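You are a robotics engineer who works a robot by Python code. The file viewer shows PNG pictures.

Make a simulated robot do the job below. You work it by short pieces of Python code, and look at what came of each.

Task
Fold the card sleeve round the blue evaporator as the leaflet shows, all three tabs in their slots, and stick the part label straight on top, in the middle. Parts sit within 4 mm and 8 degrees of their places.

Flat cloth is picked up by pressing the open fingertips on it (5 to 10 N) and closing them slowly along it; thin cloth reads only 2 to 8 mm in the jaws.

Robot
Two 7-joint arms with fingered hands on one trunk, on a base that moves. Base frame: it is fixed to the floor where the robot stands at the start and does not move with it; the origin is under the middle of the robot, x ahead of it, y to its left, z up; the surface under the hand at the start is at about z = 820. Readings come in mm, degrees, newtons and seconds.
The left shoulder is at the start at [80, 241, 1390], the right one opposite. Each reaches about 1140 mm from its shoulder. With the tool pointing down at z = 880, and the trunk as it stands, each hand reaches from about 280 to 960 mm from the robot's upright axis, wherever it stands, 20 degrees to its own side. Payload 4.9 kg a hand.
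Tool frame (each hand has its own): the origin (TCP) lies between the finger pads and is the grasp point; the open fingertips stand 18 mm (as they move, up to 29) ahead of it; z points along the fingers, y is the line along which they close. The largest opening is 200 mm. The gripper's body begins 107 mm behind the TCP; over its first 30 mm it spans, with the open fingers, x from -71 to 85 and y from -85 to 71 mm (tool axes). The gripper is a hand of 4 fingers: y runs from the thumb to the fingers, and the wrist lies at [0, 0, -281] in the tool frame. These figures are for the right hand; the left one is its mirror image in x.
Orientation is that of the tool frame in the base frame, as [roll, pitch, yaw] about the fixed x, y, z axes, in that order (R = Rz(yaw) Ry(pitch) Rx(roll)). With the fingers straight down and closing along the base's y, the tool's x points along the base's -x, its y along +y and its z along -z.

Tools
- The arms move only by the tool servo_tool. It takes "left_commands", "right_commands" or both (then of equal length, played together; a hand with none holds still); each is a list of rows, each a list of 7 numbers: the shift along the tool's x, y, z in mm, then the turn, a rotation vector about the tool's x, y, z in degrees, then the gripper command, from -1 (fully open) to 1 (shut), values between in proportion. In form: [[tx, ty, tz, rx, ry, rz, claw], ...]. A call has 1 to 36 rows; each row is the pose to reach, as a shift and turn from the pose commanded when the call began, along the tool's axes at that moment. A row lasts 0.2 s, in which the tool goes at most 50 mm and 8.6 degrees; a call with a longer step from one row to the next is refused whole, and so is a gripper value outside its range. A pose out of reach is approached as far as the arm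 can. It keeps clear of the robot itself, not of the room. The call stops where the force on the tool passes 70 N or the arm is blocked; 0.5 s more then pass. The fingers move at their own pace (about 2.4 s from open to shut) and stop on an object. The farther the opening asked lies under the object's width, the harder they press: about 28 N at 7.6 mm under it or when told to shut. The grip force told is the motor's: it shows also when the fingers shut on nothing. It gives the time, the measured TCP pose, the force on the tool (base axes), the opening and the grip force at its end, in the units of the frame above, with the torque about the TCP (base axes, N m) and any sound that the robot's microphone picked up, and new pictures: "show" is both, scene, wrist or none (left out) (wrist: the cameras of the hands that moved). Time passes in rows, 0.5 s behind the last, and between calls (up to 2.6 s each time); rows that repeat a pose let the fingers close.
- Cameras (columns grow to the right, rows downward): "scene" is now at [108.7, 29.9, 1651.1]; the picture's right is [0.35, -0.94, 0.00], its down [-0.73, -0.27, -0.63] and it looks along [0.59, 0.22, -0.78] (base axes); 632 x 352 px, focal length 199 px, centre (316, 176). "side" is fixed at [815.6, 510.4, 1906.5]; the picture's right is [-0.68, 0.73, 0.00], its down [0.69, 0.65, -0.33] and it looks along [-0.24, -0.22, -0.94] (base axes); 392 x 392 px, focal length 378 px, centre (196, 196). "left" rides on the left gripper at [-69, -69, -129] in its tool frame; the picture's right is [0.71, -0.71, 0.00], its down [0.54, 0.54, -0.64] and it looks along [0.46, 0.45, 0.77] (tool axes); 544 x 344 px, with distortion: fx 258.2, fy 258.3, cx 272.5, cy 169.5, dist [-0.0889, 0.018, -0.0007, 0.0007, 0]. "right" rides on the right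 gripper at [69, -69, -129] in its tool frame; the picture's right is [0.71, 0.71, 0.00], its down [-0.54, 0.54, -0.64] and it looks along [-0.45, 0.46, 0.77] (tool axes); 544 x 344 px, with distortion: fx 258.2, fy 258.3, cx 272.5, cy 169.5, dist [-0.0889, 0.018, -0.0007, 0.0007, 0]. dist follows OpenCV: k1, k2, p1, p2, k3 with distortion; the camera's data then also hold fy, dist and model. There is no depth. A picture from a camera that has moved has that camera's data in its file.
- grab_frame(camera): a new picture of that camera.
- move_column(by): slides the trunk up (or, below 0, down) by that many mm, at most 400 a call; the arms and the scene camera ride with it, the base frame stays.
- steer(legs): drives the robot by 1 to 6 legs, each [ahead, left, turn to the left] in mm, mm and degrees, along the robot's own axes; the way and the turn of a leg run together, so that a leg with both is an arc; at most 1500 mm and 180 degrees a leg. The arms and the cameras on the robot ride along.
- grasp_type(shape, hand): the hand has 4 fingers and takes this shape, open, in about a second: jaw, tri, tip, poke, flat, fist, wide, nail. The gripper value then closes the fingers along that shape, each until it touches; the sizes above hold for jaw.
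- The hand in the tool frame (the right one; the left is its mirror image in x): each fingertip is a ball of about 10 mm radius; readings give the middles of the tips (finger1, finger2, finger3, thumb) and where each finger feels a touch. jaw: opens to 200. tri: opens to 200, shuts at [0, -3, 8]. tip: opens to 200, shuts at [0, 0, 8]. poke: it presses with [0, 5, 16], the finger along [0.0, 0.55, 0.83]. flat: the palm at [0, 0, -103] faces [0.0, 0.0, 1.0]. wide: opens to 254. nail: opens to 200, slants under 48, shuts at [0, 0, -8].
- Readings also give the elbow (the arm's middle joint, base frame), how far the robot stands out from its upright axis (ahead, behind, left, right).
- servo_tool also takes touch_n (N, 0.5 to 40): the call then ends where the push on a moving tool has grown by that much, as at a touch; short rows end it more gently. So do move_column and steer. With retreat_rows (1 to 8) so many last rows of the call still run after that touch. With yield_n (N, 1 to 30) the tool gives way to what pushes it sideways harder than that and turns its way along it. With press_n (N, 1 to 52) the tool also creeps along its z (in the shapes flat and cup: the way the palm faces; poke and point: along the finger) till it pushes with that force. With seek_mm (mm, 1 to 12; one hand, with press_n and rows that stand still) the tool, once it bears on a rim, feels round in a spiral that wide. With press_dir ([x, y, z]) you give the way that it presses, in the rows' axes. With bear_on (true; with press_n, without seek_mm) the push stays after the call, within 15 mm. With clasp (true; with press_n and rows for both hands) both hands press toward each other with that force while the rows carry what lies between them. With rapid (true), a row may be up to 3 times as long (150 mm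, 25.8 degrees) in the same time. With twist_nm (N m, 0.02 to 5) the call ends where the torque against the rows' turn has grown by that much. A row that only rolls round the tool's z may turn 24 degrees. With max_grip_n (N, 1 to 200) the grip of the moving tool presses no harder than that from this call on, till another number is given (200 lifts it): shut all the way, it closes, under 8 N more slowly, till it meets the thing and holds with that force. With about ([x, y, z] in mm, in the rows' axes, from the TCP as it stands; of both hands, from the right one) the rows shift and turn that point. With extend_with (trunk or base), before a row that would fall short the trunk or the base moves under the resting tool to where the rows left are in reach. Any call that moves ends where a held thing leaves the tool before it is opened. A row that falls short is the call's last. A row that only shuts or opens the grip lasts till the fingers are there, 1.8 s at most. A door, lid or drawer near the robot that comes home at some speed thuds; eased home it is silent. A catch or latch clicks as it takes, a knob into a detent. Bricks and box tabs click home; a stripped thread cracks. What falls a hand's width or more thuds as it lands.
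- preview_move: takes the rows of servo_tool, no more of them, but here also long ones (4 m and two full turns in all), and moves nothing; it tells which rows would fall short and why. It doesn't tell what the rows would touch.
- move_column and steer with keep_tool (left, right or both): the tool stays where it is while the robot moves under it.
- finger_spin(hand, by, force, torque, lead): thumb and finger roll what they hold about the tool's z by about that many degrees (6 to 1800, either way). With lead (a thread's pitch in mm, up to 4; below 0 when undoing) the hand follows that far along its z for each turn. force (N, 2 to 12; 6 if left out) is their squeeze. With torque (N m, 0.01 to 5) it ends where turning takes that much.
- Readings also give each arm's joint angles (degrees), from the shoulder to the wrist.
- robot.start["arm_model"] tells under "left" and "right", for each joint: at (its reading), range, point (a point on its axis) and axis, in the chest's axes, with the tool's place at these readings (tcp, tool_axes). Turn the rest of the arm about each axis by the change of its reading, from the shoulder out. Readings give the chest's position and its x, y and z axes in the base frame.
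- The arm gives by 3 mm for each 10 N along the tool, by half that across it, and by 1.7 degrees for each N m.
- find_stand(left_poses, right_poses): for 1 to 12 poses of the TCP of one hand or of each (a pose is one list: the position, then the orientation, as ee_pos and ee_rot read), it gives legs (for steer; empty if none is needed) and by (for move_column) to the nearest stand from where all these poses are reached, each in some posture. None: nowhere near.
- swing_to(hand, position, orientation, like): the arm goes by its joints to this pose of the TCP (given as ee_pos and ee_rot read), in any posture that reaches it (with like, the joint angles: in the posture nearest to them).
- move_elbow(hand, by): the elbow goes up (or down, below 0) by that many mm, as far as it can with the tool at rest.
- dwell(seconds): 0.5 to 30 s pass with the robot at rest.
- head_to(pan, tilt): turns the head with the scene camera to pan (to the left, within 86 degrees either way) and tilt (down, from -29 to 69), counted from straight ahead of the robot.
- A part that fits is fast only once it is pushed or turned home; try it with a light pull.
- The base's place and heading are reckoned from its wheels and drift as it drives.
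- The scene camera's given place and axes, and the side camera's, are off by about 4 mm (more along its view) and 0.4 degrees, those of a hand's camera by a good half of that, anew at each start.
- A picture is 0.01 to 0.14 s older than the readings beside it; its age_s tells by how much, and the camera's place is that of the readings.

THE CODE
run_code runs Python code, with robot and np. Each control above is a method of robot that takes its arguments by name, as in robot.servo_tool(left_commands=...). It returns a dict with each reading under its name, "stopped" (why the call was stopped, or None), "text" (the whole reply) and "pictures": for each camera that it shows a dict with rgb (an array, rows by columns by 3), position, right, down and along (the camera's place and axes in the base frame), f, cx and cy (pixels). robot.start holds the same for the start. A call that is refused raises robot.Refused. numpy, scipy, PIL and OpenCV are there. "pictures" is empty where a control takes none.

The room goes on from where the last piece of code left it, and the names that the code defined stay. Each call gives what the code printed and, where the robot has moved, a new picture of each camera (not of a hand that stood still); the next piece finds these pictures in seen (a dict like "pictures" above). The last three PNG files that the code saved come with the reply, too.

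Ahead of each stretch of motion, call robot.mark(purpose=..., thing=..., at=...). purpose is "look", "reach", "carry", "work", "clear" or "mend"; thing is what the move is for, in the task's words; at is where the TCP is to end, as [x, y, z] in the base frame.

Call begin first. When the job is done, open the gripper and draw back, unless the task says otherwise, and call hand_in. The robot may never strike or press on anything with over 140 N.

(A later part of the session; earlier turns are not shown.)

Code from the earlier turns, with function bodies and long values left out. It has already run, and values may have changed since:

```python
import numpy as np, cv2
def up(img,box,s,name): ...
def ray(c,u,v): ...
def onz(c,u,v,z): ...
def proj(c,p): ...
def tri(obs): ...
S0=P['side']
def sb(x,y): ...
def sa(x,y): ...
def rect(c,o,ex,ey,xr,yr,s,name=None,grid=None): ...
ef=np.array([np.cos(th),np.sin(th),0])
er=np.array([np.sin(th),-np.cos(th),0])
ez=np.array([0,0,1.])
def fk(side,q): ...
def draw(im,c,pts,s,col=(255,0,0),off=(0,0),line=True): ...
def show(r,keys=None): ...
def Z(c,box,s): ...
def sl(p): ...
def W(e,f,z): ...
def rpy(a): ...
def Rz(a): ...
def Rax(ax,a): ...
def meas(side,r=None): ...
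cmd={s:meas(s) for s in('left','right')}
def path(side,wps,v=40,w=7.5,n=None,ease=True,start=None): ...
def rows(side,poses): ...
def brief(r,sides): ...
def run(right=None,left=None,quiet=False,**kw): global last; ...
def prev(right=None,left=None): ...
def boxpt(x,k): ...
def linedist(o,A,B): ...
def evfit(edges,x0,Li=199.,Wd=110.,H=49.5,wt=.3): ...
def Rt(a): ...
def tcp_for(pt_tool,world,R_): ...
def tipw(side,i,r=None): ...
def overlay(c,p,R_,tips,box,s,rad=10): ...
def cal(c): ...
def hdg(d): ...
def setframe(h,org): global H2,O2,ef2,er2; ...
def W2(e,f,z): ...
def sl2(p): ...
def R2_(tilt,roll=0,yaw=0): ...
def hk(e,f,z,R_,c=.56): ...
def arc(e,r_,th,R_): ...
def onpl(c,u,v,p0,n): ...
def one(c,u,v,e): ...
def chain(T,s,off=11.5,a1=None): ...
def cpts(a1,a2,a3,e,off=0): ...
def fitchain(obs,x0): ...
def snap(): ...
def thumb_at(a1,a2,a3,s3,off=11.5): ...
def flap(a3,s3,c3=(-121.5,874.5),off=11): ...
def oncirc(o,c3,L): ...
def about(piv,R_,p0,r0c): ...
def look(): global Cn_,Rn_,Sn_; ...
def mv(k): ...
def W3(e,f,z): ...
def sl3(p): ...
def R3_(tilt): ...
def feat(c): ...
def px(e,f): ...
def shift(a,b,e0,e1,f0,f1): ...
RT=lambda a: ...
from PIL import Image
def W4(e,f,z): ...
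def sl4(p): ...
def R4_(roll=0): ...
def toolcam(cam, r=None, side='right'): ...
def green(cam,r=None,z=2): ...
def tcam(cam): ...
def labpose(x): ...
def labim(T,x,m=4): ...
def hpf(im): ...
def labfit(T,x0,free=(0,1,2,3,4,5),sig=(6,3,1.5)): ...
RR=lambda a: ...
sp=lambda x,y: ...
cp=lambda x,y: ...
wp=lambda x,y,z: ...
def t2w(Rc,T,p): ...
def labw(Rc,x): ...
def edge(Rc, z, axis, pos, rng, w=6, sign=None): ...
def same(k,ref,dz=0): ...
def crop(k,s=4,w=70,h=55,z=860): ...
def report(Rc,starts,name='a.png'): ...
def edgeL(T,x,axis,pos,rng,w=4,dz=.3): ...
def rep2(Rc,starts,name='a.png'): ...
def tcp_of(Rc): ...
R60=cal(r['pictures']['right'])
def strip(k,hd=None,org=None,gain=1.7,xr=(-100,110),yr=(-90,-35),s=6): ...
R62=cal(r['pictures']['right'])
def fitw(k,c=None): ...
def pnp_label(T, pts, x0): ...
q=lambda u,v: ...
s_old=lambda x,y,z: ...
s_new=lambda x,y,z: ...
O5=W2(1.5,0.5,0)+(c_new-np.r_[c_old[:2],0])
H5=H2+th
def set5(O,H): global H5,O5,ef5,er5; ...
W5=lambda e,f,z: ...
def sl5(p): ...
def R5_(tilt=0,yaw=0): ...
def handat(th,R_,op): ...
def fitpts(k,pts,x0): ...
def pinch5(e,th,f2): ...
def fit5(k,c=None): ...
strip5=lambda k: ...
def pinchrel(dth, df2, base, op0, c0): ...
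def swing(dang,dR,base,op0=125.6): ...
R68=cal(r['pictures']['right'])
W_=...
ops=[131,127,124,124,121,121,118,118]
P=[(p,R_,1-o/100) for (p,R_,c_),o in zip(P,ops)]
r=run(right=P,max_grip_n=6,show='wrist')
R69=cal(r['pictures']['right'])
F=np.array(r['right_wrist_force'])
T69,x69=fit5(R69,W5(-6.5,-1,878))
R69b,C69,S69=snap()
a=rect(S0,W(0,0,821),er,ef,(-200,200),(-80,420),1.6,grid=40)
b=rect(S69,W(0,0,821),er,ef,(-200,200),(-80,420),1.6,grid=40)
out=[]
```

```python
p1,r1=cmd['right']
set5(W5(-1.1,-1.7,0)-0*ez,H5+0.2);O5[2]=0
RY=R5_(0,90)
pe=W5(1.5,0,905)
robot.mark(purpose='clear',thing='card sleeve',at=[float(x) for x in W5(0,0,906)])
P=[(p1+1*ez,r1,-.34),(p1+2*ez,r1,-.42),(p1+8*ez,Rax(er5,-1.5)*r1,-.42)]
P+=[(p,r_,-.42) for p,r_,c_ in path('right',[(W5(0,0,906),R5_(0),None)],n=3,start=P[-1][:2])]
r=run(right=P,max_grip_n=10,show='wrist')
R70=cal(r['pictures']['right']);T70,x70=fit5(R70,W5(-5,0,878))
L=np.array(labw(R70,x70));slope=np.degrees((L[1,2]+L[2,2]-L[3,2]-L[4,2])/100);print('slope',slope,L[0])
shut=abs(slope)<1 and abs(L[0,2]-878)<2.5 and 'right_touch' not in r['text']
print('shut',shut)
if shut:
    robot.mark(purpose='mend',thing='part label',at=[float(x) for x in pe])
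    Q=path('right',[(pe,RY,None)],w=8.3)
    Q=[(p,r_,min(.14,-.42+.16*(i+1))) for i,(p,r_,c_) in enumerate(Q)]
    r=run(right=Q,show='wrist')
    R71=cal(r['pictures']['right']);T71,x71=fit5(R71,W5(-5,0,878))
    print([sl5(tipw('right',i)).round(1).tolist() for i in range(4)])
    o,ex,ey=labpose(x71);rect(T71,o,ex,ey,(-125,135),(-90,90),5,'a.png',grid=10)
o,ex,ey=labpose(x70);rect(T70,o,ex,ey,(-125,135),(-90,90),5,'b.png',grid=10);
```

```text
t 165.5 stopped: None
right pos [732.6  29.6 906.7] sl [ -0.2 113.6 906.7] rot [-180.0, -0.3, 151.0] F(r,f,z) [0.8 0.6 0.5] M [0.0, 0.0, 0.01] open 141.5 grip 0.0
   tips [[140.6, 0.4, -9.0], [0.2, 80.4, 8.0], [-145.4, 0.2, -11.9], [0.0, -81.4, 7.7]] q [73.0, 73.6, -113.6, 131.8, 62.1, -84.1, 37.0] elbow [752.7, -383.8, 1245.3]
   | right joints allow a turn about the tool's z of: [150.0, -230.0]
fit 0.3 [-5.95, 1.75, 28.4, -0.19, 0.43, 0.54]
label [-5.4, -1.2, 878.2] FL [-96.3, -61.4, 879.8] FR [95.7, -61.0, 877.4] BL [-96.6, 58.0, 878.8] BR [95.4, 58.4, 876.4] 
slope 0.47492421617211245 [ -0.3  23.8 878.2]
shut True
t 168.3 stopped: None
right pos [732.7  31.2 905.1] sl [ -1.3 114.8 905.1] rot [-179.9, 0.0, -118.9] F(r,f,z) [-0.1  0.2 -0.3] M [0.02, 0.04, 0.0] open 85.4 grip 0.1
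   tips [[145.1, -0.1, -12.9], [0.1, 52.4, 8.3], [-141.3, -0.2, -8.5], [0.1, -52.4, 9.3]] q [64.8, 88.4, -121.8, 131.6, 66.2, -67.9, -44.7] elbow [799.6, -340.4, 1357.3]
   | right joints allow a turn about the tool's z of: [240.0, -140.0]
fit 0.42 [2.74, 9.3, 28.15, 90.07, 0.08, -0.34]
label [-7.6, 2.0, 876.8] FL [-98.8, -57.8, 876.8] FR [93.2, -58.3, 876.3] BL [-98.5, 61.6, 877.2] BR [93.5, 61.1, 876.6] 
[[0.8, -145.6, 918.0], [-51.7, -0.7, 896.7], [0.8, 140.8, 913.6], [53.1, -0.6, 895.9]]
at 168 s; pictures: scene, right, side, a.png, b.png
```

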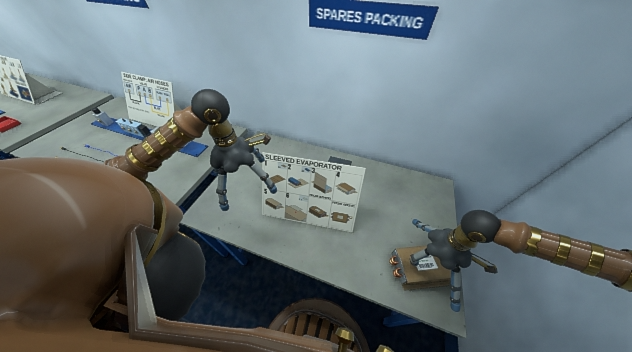

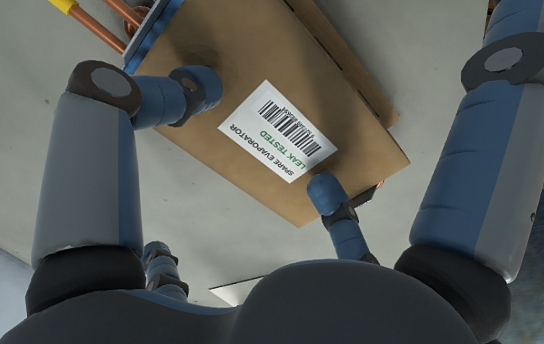

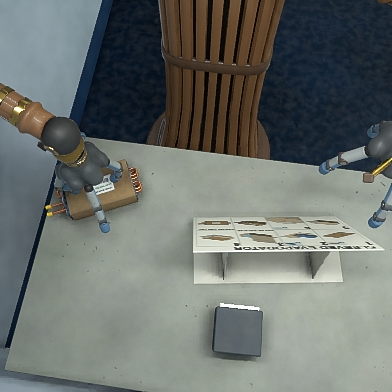

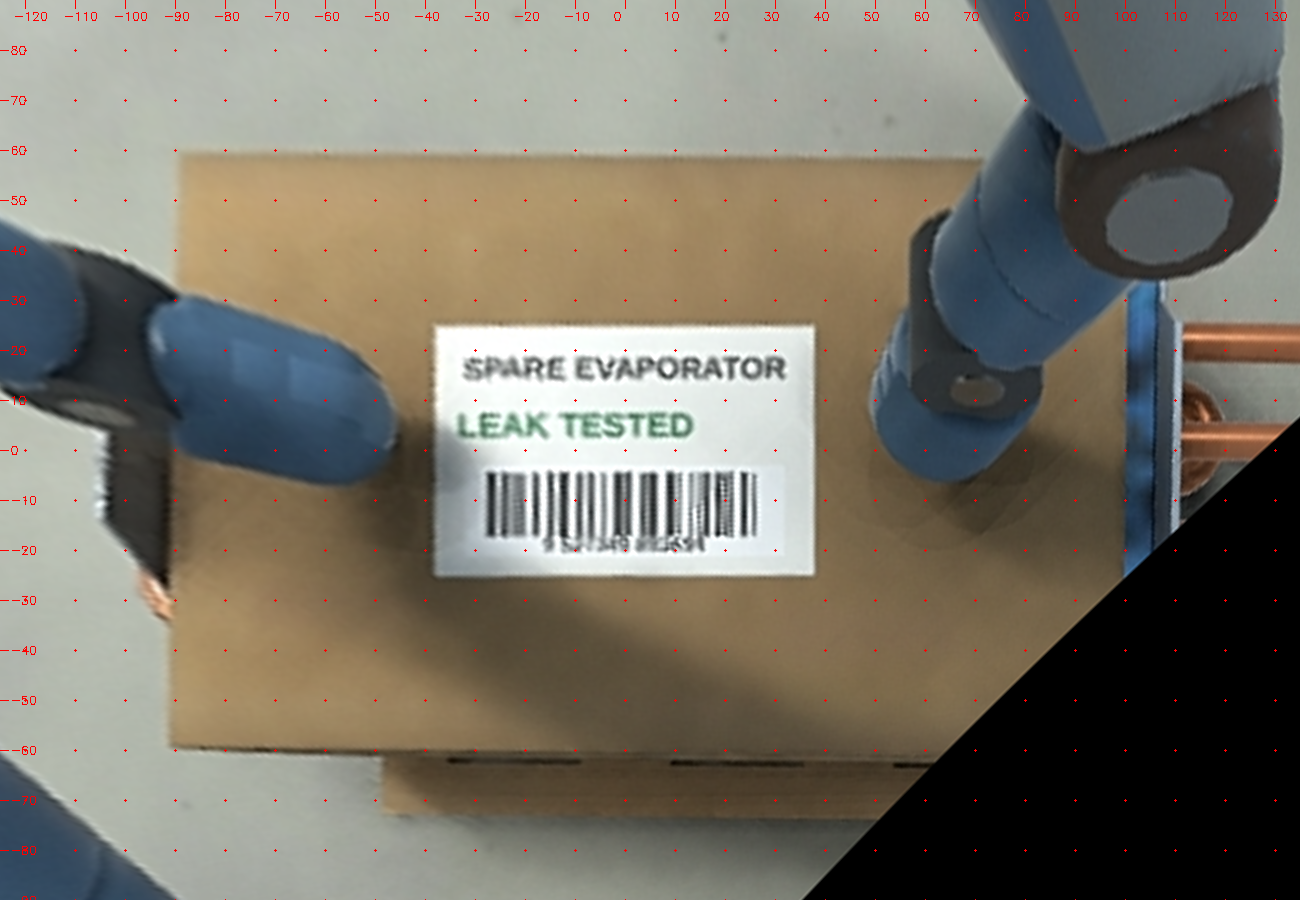

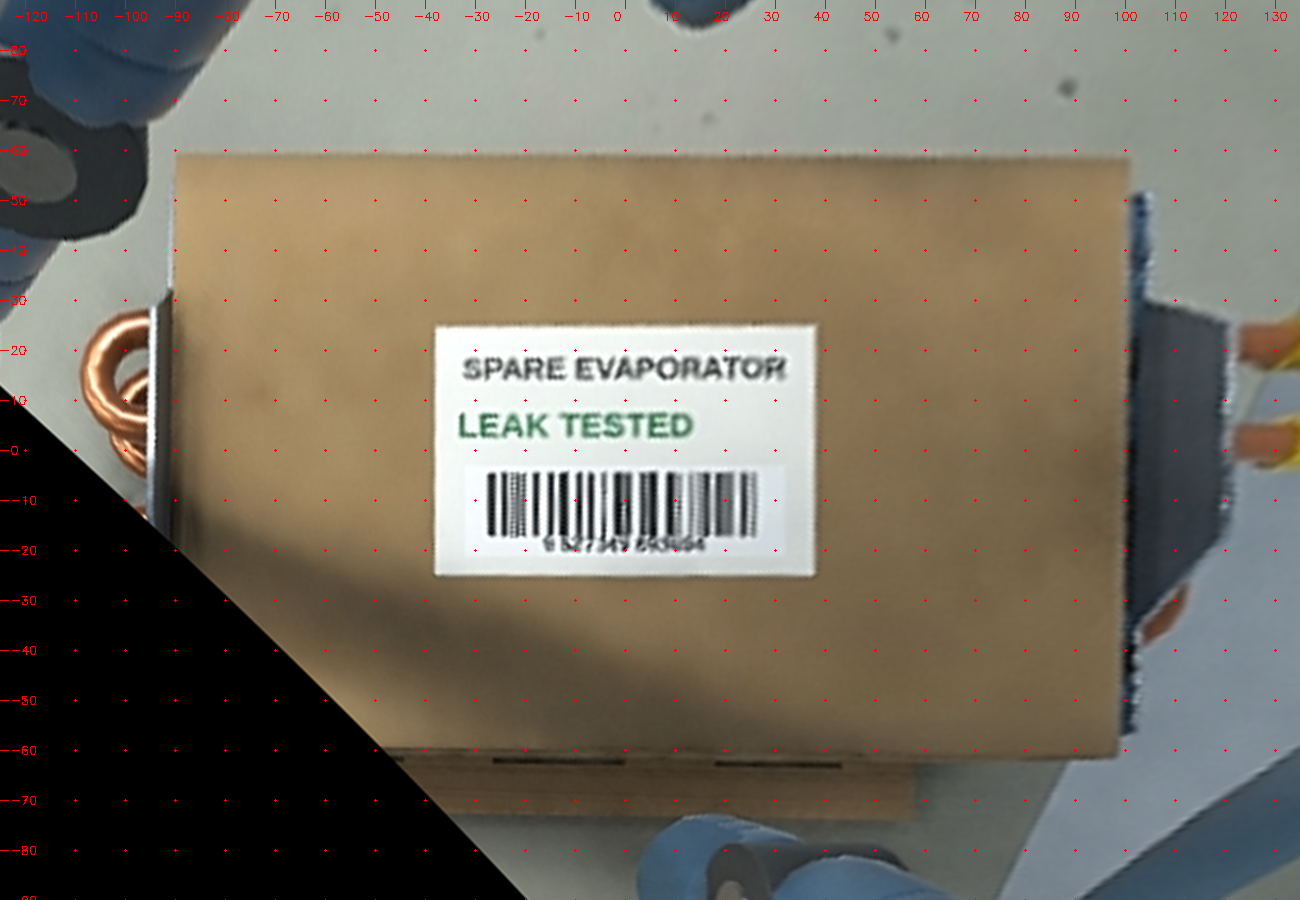

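```python
p1,r1=cmd['right']
pe=p1-1.8*er5+1.8*ef5-5.5*ez
robot.mark(purpose='work',thing='card sleeve',at=[float(x) for x in pe-3*ez])
r=run(right=[((p1+pe)/2,r1,.14),(pe,r1,.14)],quiet=True)
r=run(right=[(pe,r1,.14)]*4,press_n=6,show='wrist')
R72=cal(r['pictures']['right']);T72,x72=fit5(R72,W5(-7,1,877.5))
def rel(T,x):
    print('left',edgeL(T,x,0,-93,(-50,-40,45,52),w=5),'right',edgeL(T,x,0,98,(-15,-5,5),w=4),'back',edgeL(T,x,1,59,(-70,-30,10,40)),'front',edgeL(T,x,1,-59.5,(-70,-30,10,40),w=2))
rel(T72,x72)
o,ex,ey=labpose(x72);rect(T72,o,ex,ey,(-125,135),(-90,90),5,'a.png',grid=10);
```

```text
t 170.5 stopped: None
right pos [733.8  31.6 897.1] sl [ -0.8 115.9 897.1] rot [179.7, 0.0, -118.9] F(r,f,z) [-0.3 -0.4  4.7] M [0.1, 0.2, 0.0] open 87.7 grip 0.0
   tips [[145.1, -0.1, -12.9], [0.4, 52.5, 8.1], [-144.0, 0.4, -11.7], [0.1, -53.5, 8.1]] q [64.5, 87.5, -122.4, 130.7, 65.7, -67.6, -44.9] elbow [801.1, -341.4, 1351.1]
   | left_mean force: [0.05, -0.15, -0.06]
   | right_mean force: [-0.17, -0.24, 2.99]
   | right_touch: [-, [-0.7, 50.8, 18.9], -, [1.2, -56.3, 19.3]]
   | right joints allow a turn about the tool's z of: [250.0, -140.0]
fit 0.4 [0.83, 7.3, 19.81, 90.0, -0.32, -0.44]
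label [-6.8, 2.5, 877.4] FL [-97.7, -57.6, 877.3] FR [94.3, -57.3, 876.5] BL [-97.8, 61.8, 878.3] BR [94.2, 62.1, 877.5] 
left [-91.6, -91.5, -89.7, -89.2] right [100.0, 100.05, 100.2] back [59.6, 59.3, 59.1, 58.95] front [-60.5, -60.15, -61.1, -59.8]
at 170 s; pictures: scene, right, side, a.png
```

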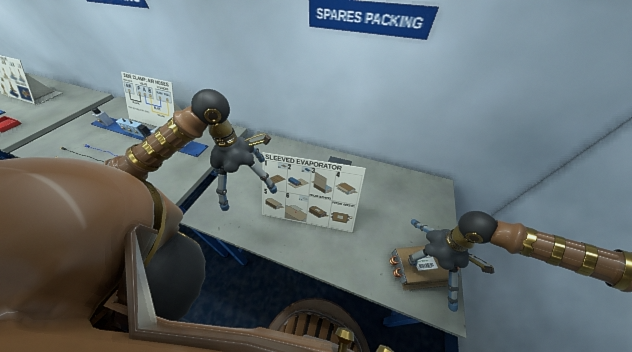

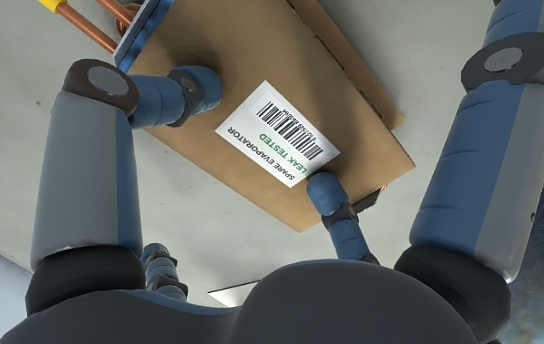

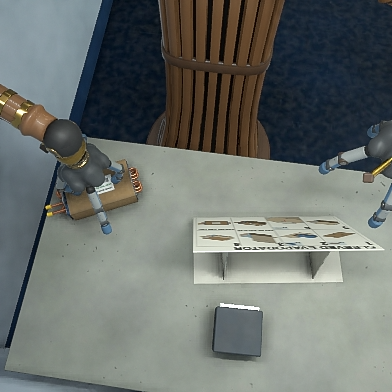

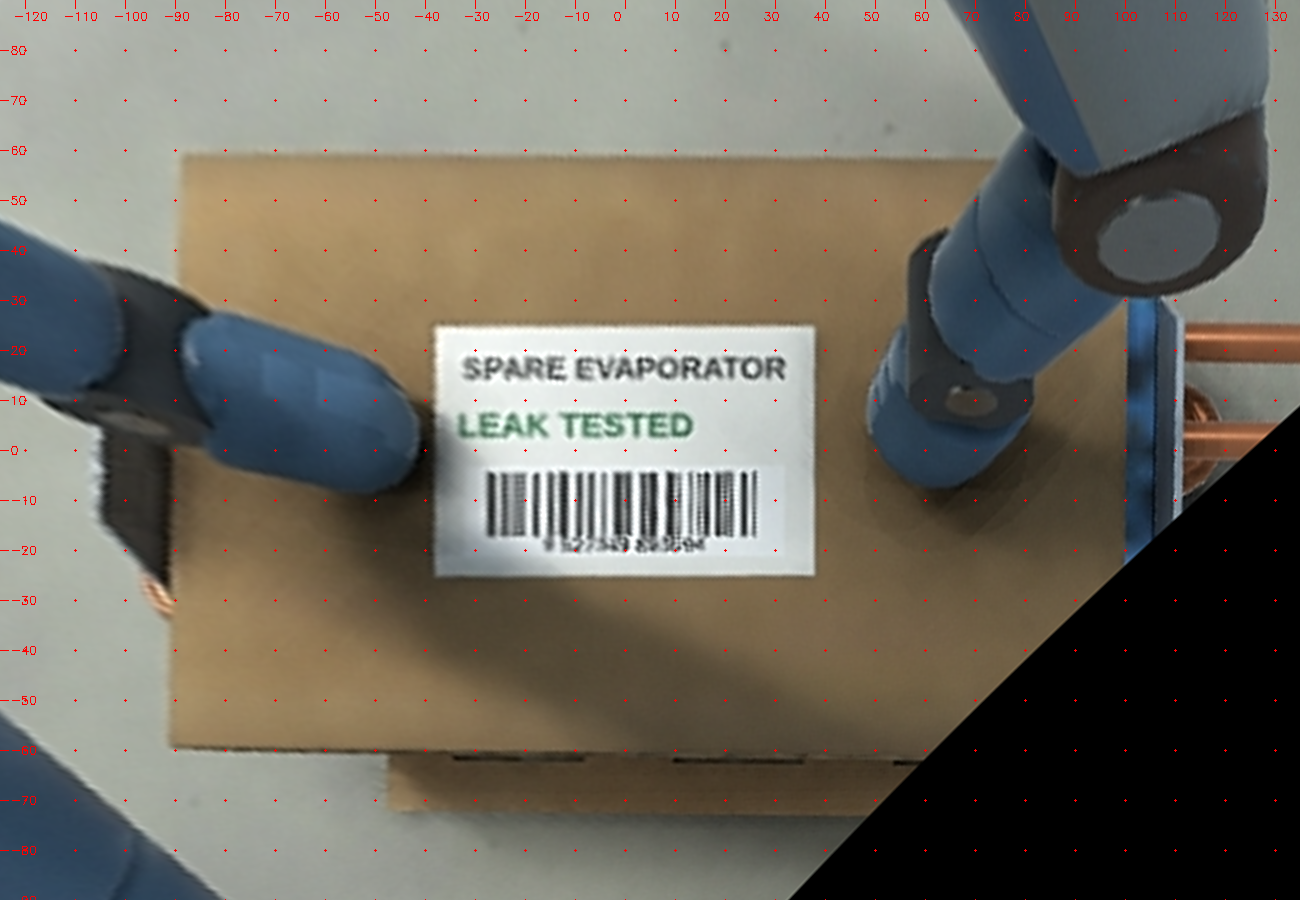

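```python
p1,r1=cmd['right']
robot.mark(purpose='mend',thing='part label',at=[float(x) for x in p1-3*ez])
r=run(right=[(p1-.3*ez,r1,.2),(p1-1*ez,r1,.25)],max_grip_n=10)
p1,r1=cmd['right']
r=run(right=[(p1,r1,.25)]*4,press_n=13,show='wrist')
R73=cal(r['pictures']['right']);T73,x73=fit5(R73,W5(-7,1,877.5));rel(T73,x73)
o,ex,ey=labpose(x73);rect(T73,o,ex,ey,(-125,135),(-90,90),5,'a.png',grid=10);
```

```text
t 171.6 stopped: stopped in row 1 (right hand): the held thing left the tool; the commanded pose is now the measured one
right pos [733.1  31.9 896.6] sl [ -1.5 115.6 896.6] rot [180.0, 0.0, -119.1] F(r,f,z) [-0.5  0.1  4. ] M [-0.04, -0.11, 0.0] open 80.0 grip 0.0
   tips [[144.3, -1.1, -13.1], [0.1, 49.6, 7.6], [-146.4, 0.4, -13.5], [0.8, -48.0, 8.0]] q [64.4, 87.5, -122.4, 130.7, 65.4, -67.7, -44.7] elbow [801.1, -341.4, 1351.1]
   | right_touch: [-, [-4.6, 46.8, 19.2], -, [-0.8, -51.2, 20.2]]
   | right joints allow a turn about the tool's z of: [250.0, -140.0]
   | stopped in row 1 (right hand): the held thing left the tool; the commanded pose is now the measured one
t 173.1 stopped: stopped in row 1 (right hand): the held thing left the tool; the commanded pose is now the measured one
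right pos [730.6  34.7 895.5] sl [ -5.3 115.7 895.5] rot [179.5, 0.0, -118.9] F(r,f,z) [-0.6 -1.4 10.7] M [-0.09, -0.13, 0.0] open 73.1 grip 0.1
   tips [[144.9, -0.4, -12.1], [-0.5, 47.3, 8.2], [-146.4, 0.4, -13.5], [0.0, -44.3, 8.1]] q [64.4, 87.3, -122.3, 130.7, 65.8, -67.5, -44.9] elbow [798.9, -340.0, 1350.6]
   | right_touch: [-, [-0.9, 45.9, 20.3], -, [-0.8, -47.0, 18.9]]
   | right joints allow a turn about the tool's z of: [250.0, -140.0]
   | stopped in row 1 (right hand): the held thing left the tool; the commanded pose is now the measured one
fit 0.38 [0.08, 0.45, 20.1, 90.36, -0.64, -0.27]
label [-3.8, 2.5, 877.0] FL [-95.1, -57.0, 876.7] FR [96.9, -58.1, 875.9] BL [-94.4, 62.4, 878.1] BR [97.6, 61.3, 877.3] 
left [-91.65, -91.7, -89.7, -89.55] right [100.2, 100.1, 100.25] back [59.8, 59.5, 59.15, 58.95] front [-60.3, -60.1, -61.0, -61.0]
at 173 s; pictures: scene, right, side, a.png
```

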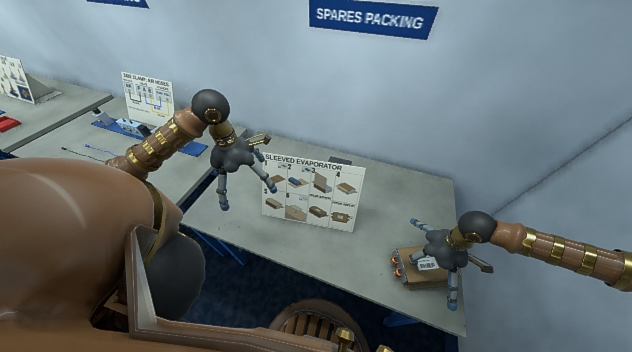

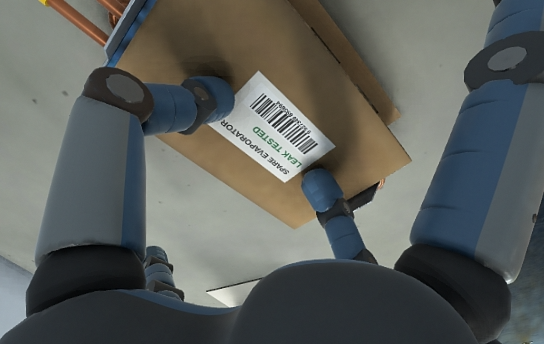

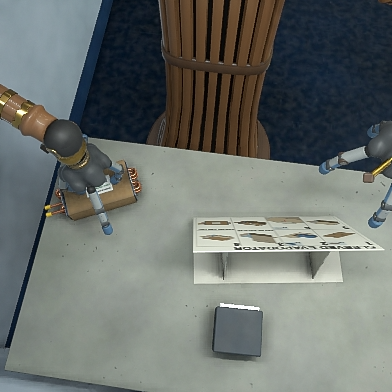

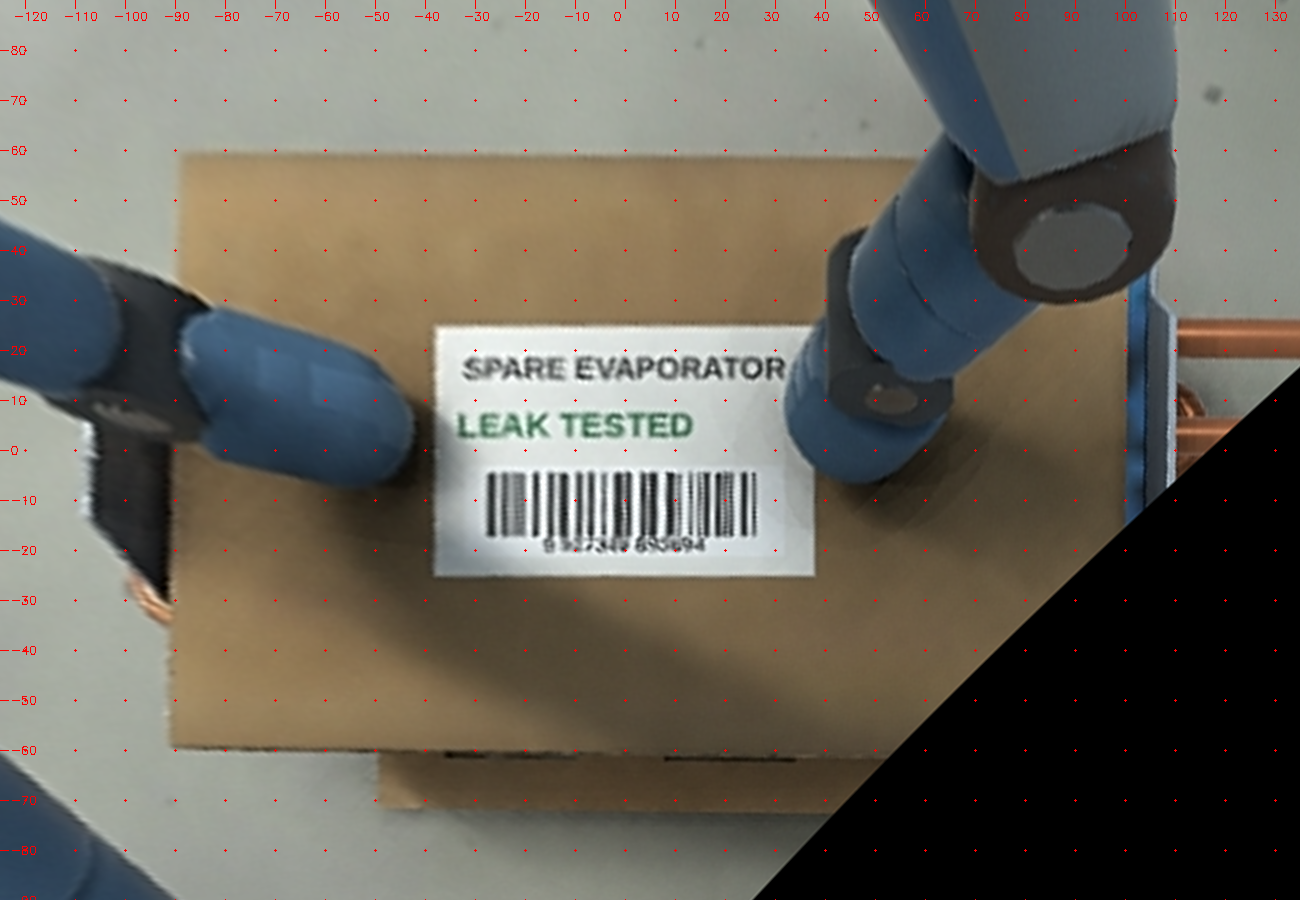

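```python
p1,r1=cmd['right']
robot.mark(purpose='mend',thing='part label',at=[float(x) for x in p1-3*ez])
r=run(right=[(p1+3.8*ez,r1,.26),(p1+3.8*ez,r1,.26)],quiet=True);print(r['stopped'],r['right_wrist_force'],r['right_ee_pos'],r['right_opening'])
p1,r1=cmd['right']
r=run(right=[(p1,r1,.33)])
p1,r1=cmd['right']
r=run(right=[(p1,r1,.33)]*4,press_n=2,show='wrist')
R74=cal(r['pictures']['right']);T74,x74=fit5(R74,W5(-3,1,877.5));rel(T74,x74)
o,ex,ey=labpose(x74);rect(T74,o,ex,ey,(-125,135),(-90,90),5,'a.png',grid=10);
```

```text
None [0.3, 0.1, 2.7] [731.5, 33.7, 897.6] 77.1
t 174.9 stopped: None
right pos [731.6  33.9 898. ] sl [ -4.  115.9 898. ] rot [179.5, 0.0, -118.9] F(r,f,z) [-0.1 -0.6 -0.2] M [0.01, -0.02, 0.0] open 67.9 grip 0.1
   tips [[144.3, 0.0, -11.2], [-0.4, 41.7, 4.6], [-146.4, 0.4, -13.5], [0.3, -42.3, 5.5]] q [64.6, 87.4, -122.3, 130.8, 65.9, -67.5, -45.1] elbow [801.1, -341.8, 1349.3]
   | left_mean force: [-0.41, 0.18, 0.17]
   | right_mean force: [-0.05, -0.02, 0.64]
   | right joints allow a turn about the tool's z of: [250.0, -140.0]
t 176.0 stopped: None
right pos [731.4  34.  894.3] sl [ -4.2 115.8 894.3] rot [179.5, 0.0, -118.9] F(r,f,z) [ 0.6 -0.5  1. ] M [0.02, 0.02, 0.01] open 67.9 grip 0.1
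   tips [[144.9, -0.2, -13.0], [0.2, 43.1, 5.0], [-146.4, 0.4, -13.5], [-0.7, -42.4, 5.4]] q [64.5, 87.2, -122.5, 130.6, 65.7, -67.4, -45.1] elbow [798.9, -339.8, 1347.2]
   | left_mean force: [-0.13, -0.1, 0.15]
   | right_mean force: [-0.01, 0.08, -0.26]
   | right joints allow a turn about the tool's z of: [250.0, -140.0]
fit 0.38 [0.85, 1.4, 18.19, 90.37, -0.81, -0.22]
label [-2.2, 3.1, 876.9] FL [-93.5, -56.4, 876.6] FR [98.5, -57.4, 875.9] BL [-92.9, 63.0, 878.0] BR [99.1, 62.0, 877.3] 
left [-91.7, -91.65, -89.85, -89.45] right [100.0, 100.05, 100.2] back [59.6, 59.3, 59.15, 58.85] front [-60.35, -60.35, -61.05, -60.95]
at 176 s; pictures: scene, right, side, a.png
```

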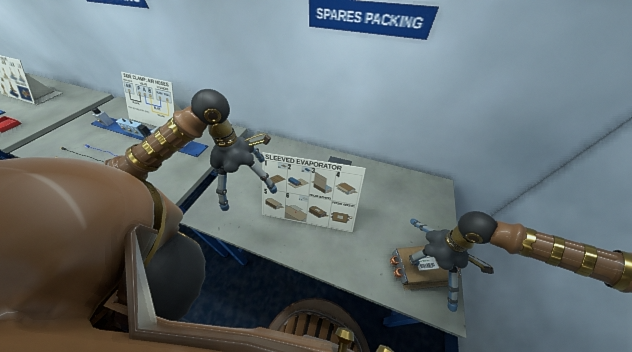

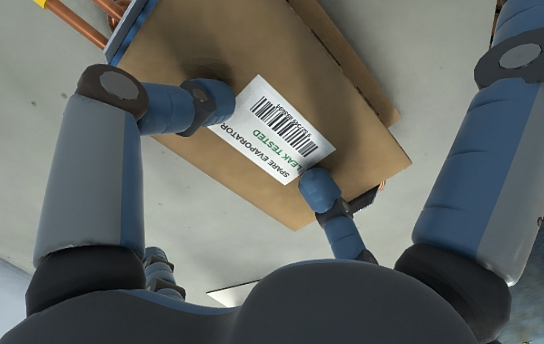

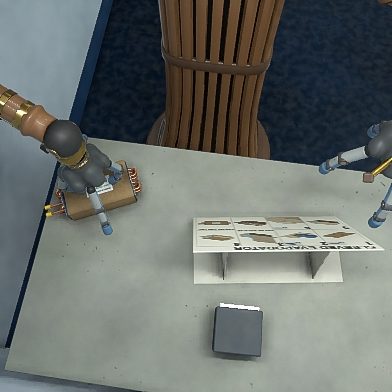

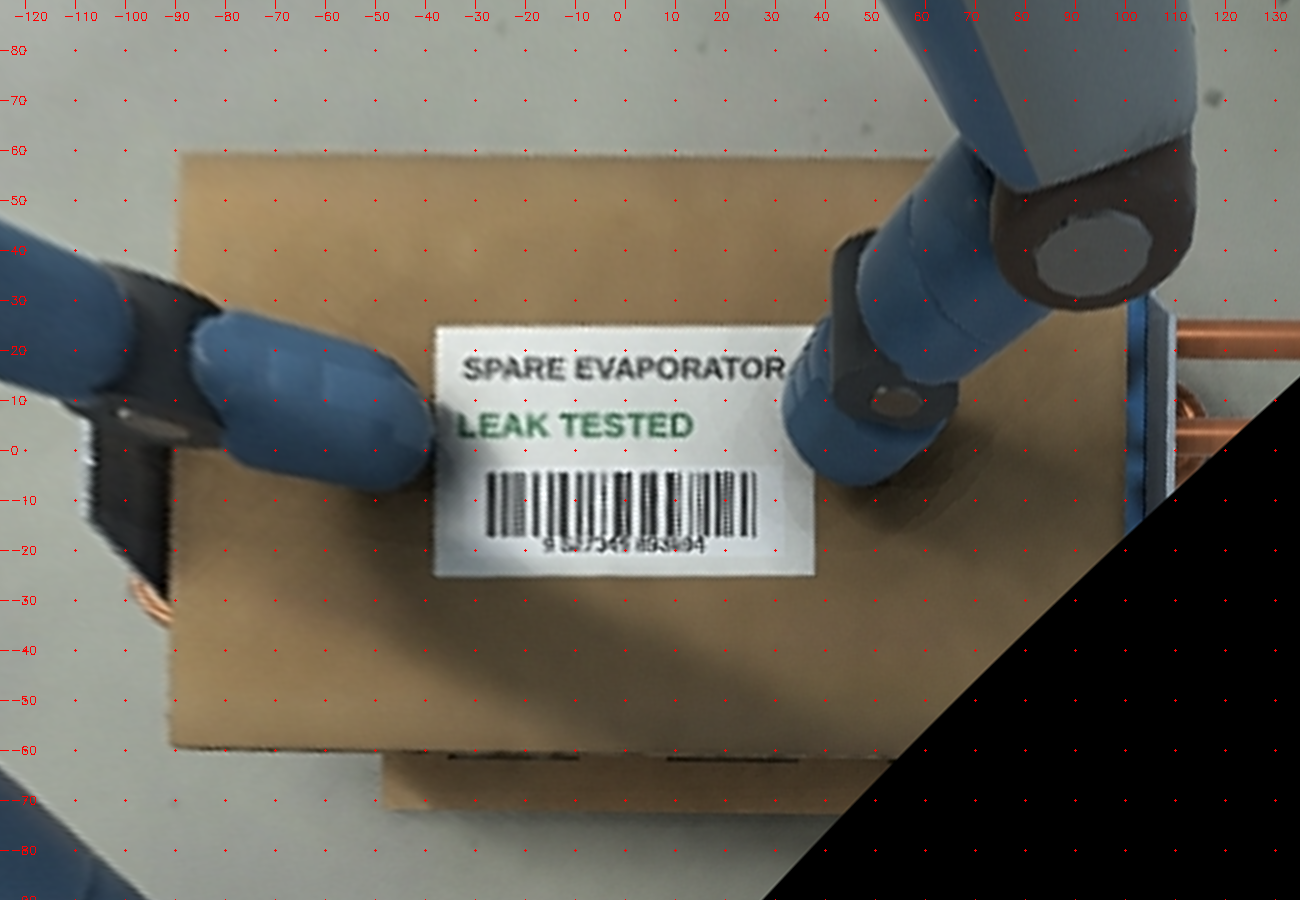

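```python
p1,r1=cmd['right']
robot.mark(purpose='mend',thing='part label',at=[float(x) for x in p1-1.8*ez+4*er5])
r=run(right=[(p1-1.7*ez,r1,.33),(p1-1.7*ez+1.5*er5,r1,.33),(p1-1.7*ez+3.2*er5,r1,.33)],show='wrist')
F=np.array(r['right_wrist_force']);print(F@er5,F@ef5,F[2])
R75=cal(r['pictures']['right']);T75,x75=fit5(R75,W5(-2,2,877.5));rel(T75,x75)
o,ex,ey=labpose(x75);rect(T75,o,ex,ey,(-125,135),(-90,90),5,'a.png',grid=10);
```

```text
t 177.0 stopped: None
right pos [733.3  32.  892.4] sl [ -1.5 115.8 892.4] rot [179.4, -0.1, -118.7] F(r,f,z) [-2.5 -0.5  3.6] M [-0.01, 0.02, -0.03] open 67.5 grip 0.0
   tips [[144.9, -0.2, -13.0], [-0.7, 43.1, 5.3], [-146.4, 0.4, -13.5], [1.0, -41.8, 3.7]] q [64.7, 87.2, -122.6, 130.2, 65.8, -67.2, -45.6] elbow [798.8, -341.7, 1348.3]
   | right_touch: [-, [1.8, 42.1, 16.4], -, [-2.6, -42.8, 15.5]]
   | right joints allow a turn about the tool's z of: [250.0, -140.0]
-2.5635031768981515 0.297407905128771 3.6
fit 0.4 [0.87, 3.95, 16.95, 90.36, -0.87, -0.25]
label [-1.8, 2.0, 876.6] FL [-93.0, -57.7, 876.0] FR [99.0, -58.4, 875.4] BL [-92.5, 61.7, 877.6] BR [99.5, 61.0, 877.0] 
left [-91.75, -91.6, -89.75, -89.25] right [100.0, 100.1, 100.2] back [59.75, 59.35, 59.1, 58.85] front [-60.35, -60.25, -61.05, -59.75]
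at 177 s; pictures: scene, side, a.png
```

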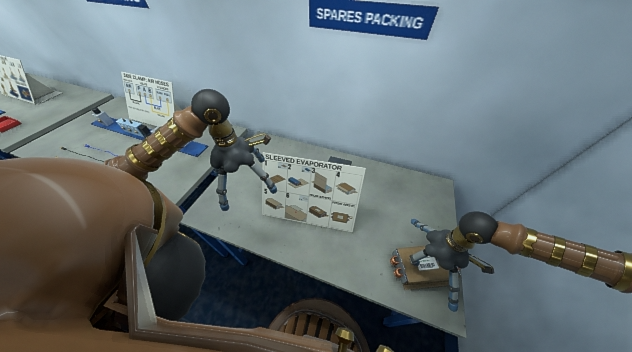

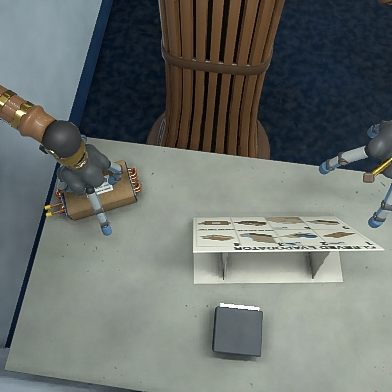

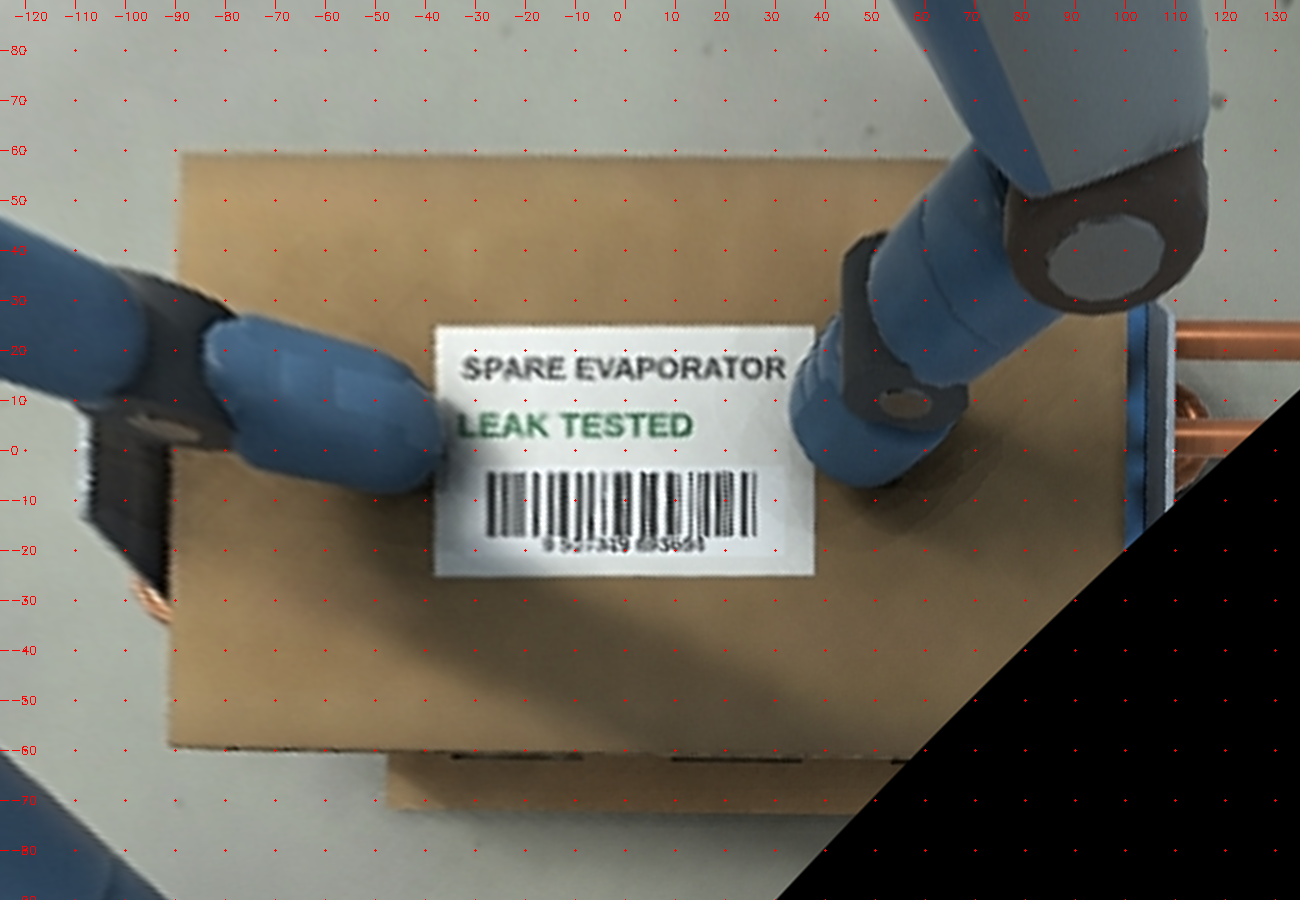

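```python
p1,r1=cmd['right']
robot.mark(purpose='mend',thing='part label',at=[float(x) for x in p1-3*ez])
r=run(right=[(p1,r1,.33)]*3,press_n=14,show='wrist')
F=np.array(r['right_wrist_force']);M=np.array(r['right_moment']);print(F@er5,F@ef5,F[2],'Mf',M@ef5)
R76=cal(r['pictures']['right']);T76,x76=fit5(R76,W5(-2,2,877.5));rel(T76,x76)
o,ex,ey=labpose(x76);rect(T76,o,ex,ey,(-125,135),(-90,90),5,'a.png',grid=10);
```

```text
t 178.0 stopped: None
right pos [733.1  32.2 892.1] sl [ -1.7 115.8 892.1] rot [179.7, 0.1, -118.9] F(r,f,z) [-2.6 -2.7 13.7] M [-0.09, -0.18, -0.04] open 66.7 grip 0.1
   tips [[144.9, -0.2, -13.0], [-0.7, 43.1, 5.3], [-146.4, 0.4, -13.5], [0.2, -43.2, 3.8]] q [64.5, 87.1, -122.7, 130.2, 65.4, -67.4, -45.3] elbow [799.1, -341.1, 1345.2]
   | left_mean force: [-0.14, 0.13, 0.07]
   | right_mean force: [-2.7, 0.16, 10.94]
   | right_touch: [-, [-0.4, 42.3, 16.0], -, [-1.6, -43.9, 14.9]]
   | right joints allow a turn about the tool's z of: [250.0, -140.0]
-3.2385936273218197 -1.7892767580982267 13.7 Mf -0.20107615166128862
fit 0.39 [0.78, 3.73, 16.53, 90.28, -0.52, -0.38]
label [-4.4, 1.9, 875.5] FL [-95.7, -57.6, 875.1] FR [96.3, -58.5, 874.5] BL [-95.1, 61.7, 876.4] BR [96.9, 60.9, 875.9] 
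left [-92.15, -91.65, -89.9, -89.5] right [100.0, 100.05, 100.2] back [59.9, 59.4, 59.2, 58.85] front [-60.35, -60.3, -61.05, -60.7]
at 178 s; pictures: scene, side, a.png
```

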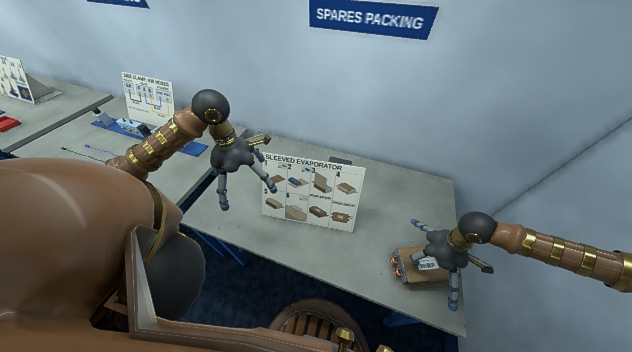

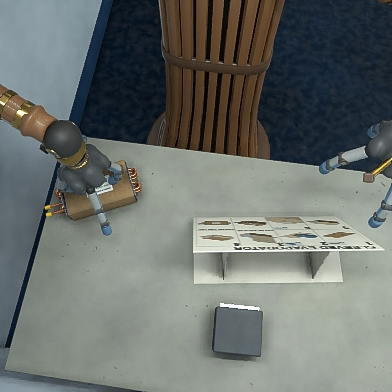

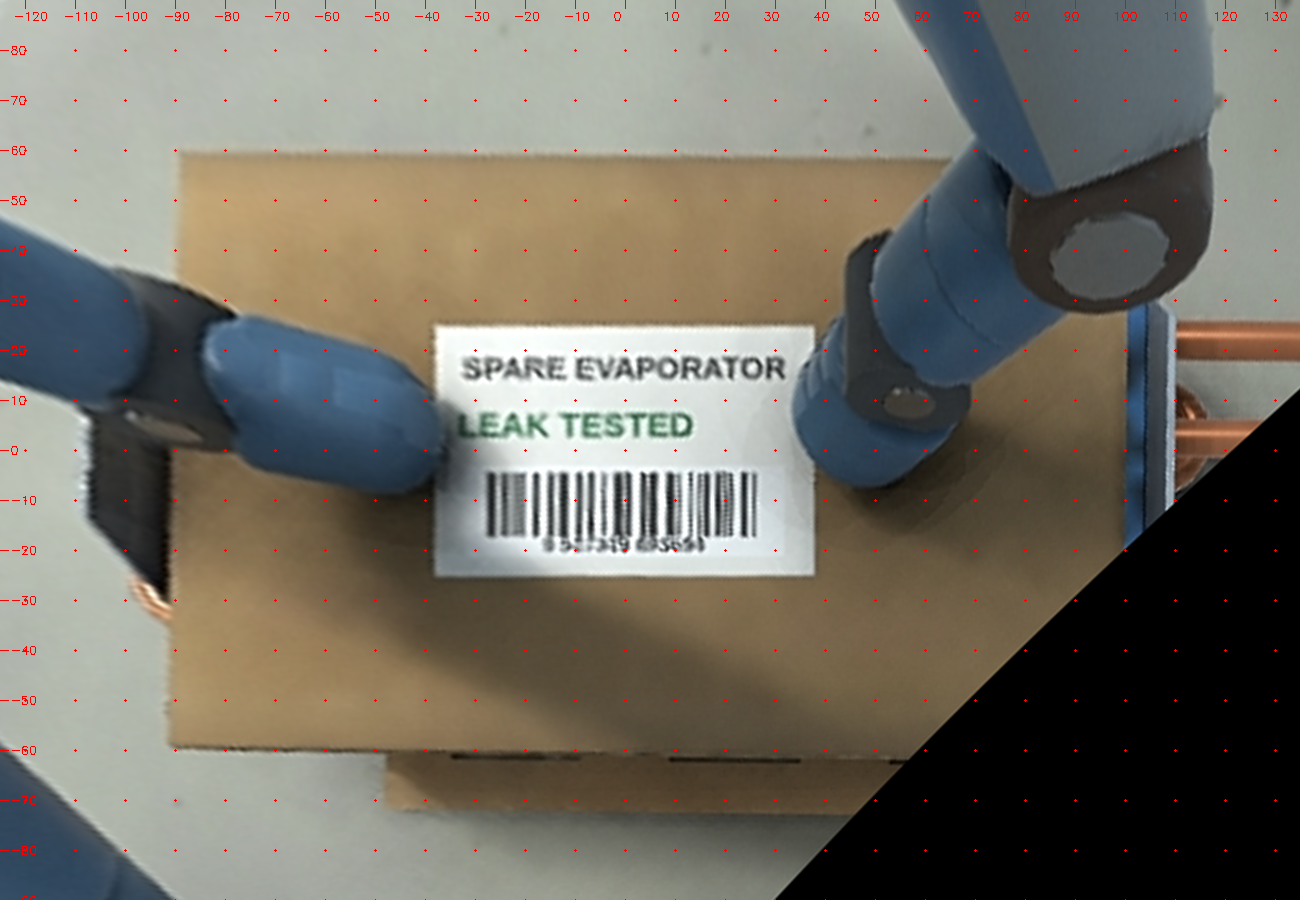

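```python
p1,r1=cmd['right']
robot.mark(purpose='mend',thing='part label',at=[float(x) for x in p1])
def sq(c_,g,dz=0,de=0):
    global r
    p1,r1=cmd['right']
    r=run(right=[(p1-dz*ez+de*er5,r1,c_),(p1-dz*ez+de*er5,r1,c_)],max_grip_n=g,show='wrist')
    F=np.array(r['right_wrist_force']);M=np.array(r['right_moment']);print('F',round(F@er5,1),round(F@ef5,1),F[2],'Mf',round(M@ef5,2))
    k=cal(r['pictures']['right']);T,x=fit5(k,W5(-2,2,877));rel(T,x)
    o,ex,ey=labpose(x);rect(T,o,ex,ey,(-125,135),(-90,90),5,'a.png',grid=10);return k,T,x
R77,T77,x77=sq(.38,10,.4)
```

```text
t 179.1 stopped: None
right pos [733.7  32.8 890.5] sl [ -1.8 116.7 890.5] rot [179.4, 0.1, -118.8] F(r,f,z) [-3.1 -0.5  9.8] M [0.04, 0.08, -0.04] open 65.0 grip 10.0
   tips [[128.7, -0.4, -1.6], [-0.6, 40.4, 3.5], [-127.9, -0.2, 0.2], [-0.3, -37.0, 2.4]] q [64.6, 87.0, -122.7, 130.0, 65.6, -67.1, -45.6] elbow [798.5, -339.9, 1344.6]
   | right_touch: [-, [2.6, 38.2, 13.5], -, [-2.5, -38.2, 13.3]]
   | right joints allow a turn about the tool's z of: [250.0, -140.0]
F -3.1 0.5 9.8 Mf 0.09
fit 0.37 [0.28, 0.35, 14.71, 90.57, -0.93, -0.09]
label [-0.1, 1.5, 877.2] FL [-91.7, -57.6, 876.7] FR [100.3, -59.6, 876.3] BL [-90.5, 61.8, 878.1] BR [101.5, 59.8, 877.8] 
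left [-91.35, -91.45, -89.45, -89.45] right [99.95, 99.95, 100.1] back [59.85, 59.35, 59.1, 58.7] front [-60.15, -60.1, -61.0, -60.95]
at 179 s; pictures: scene, side, a.png
```

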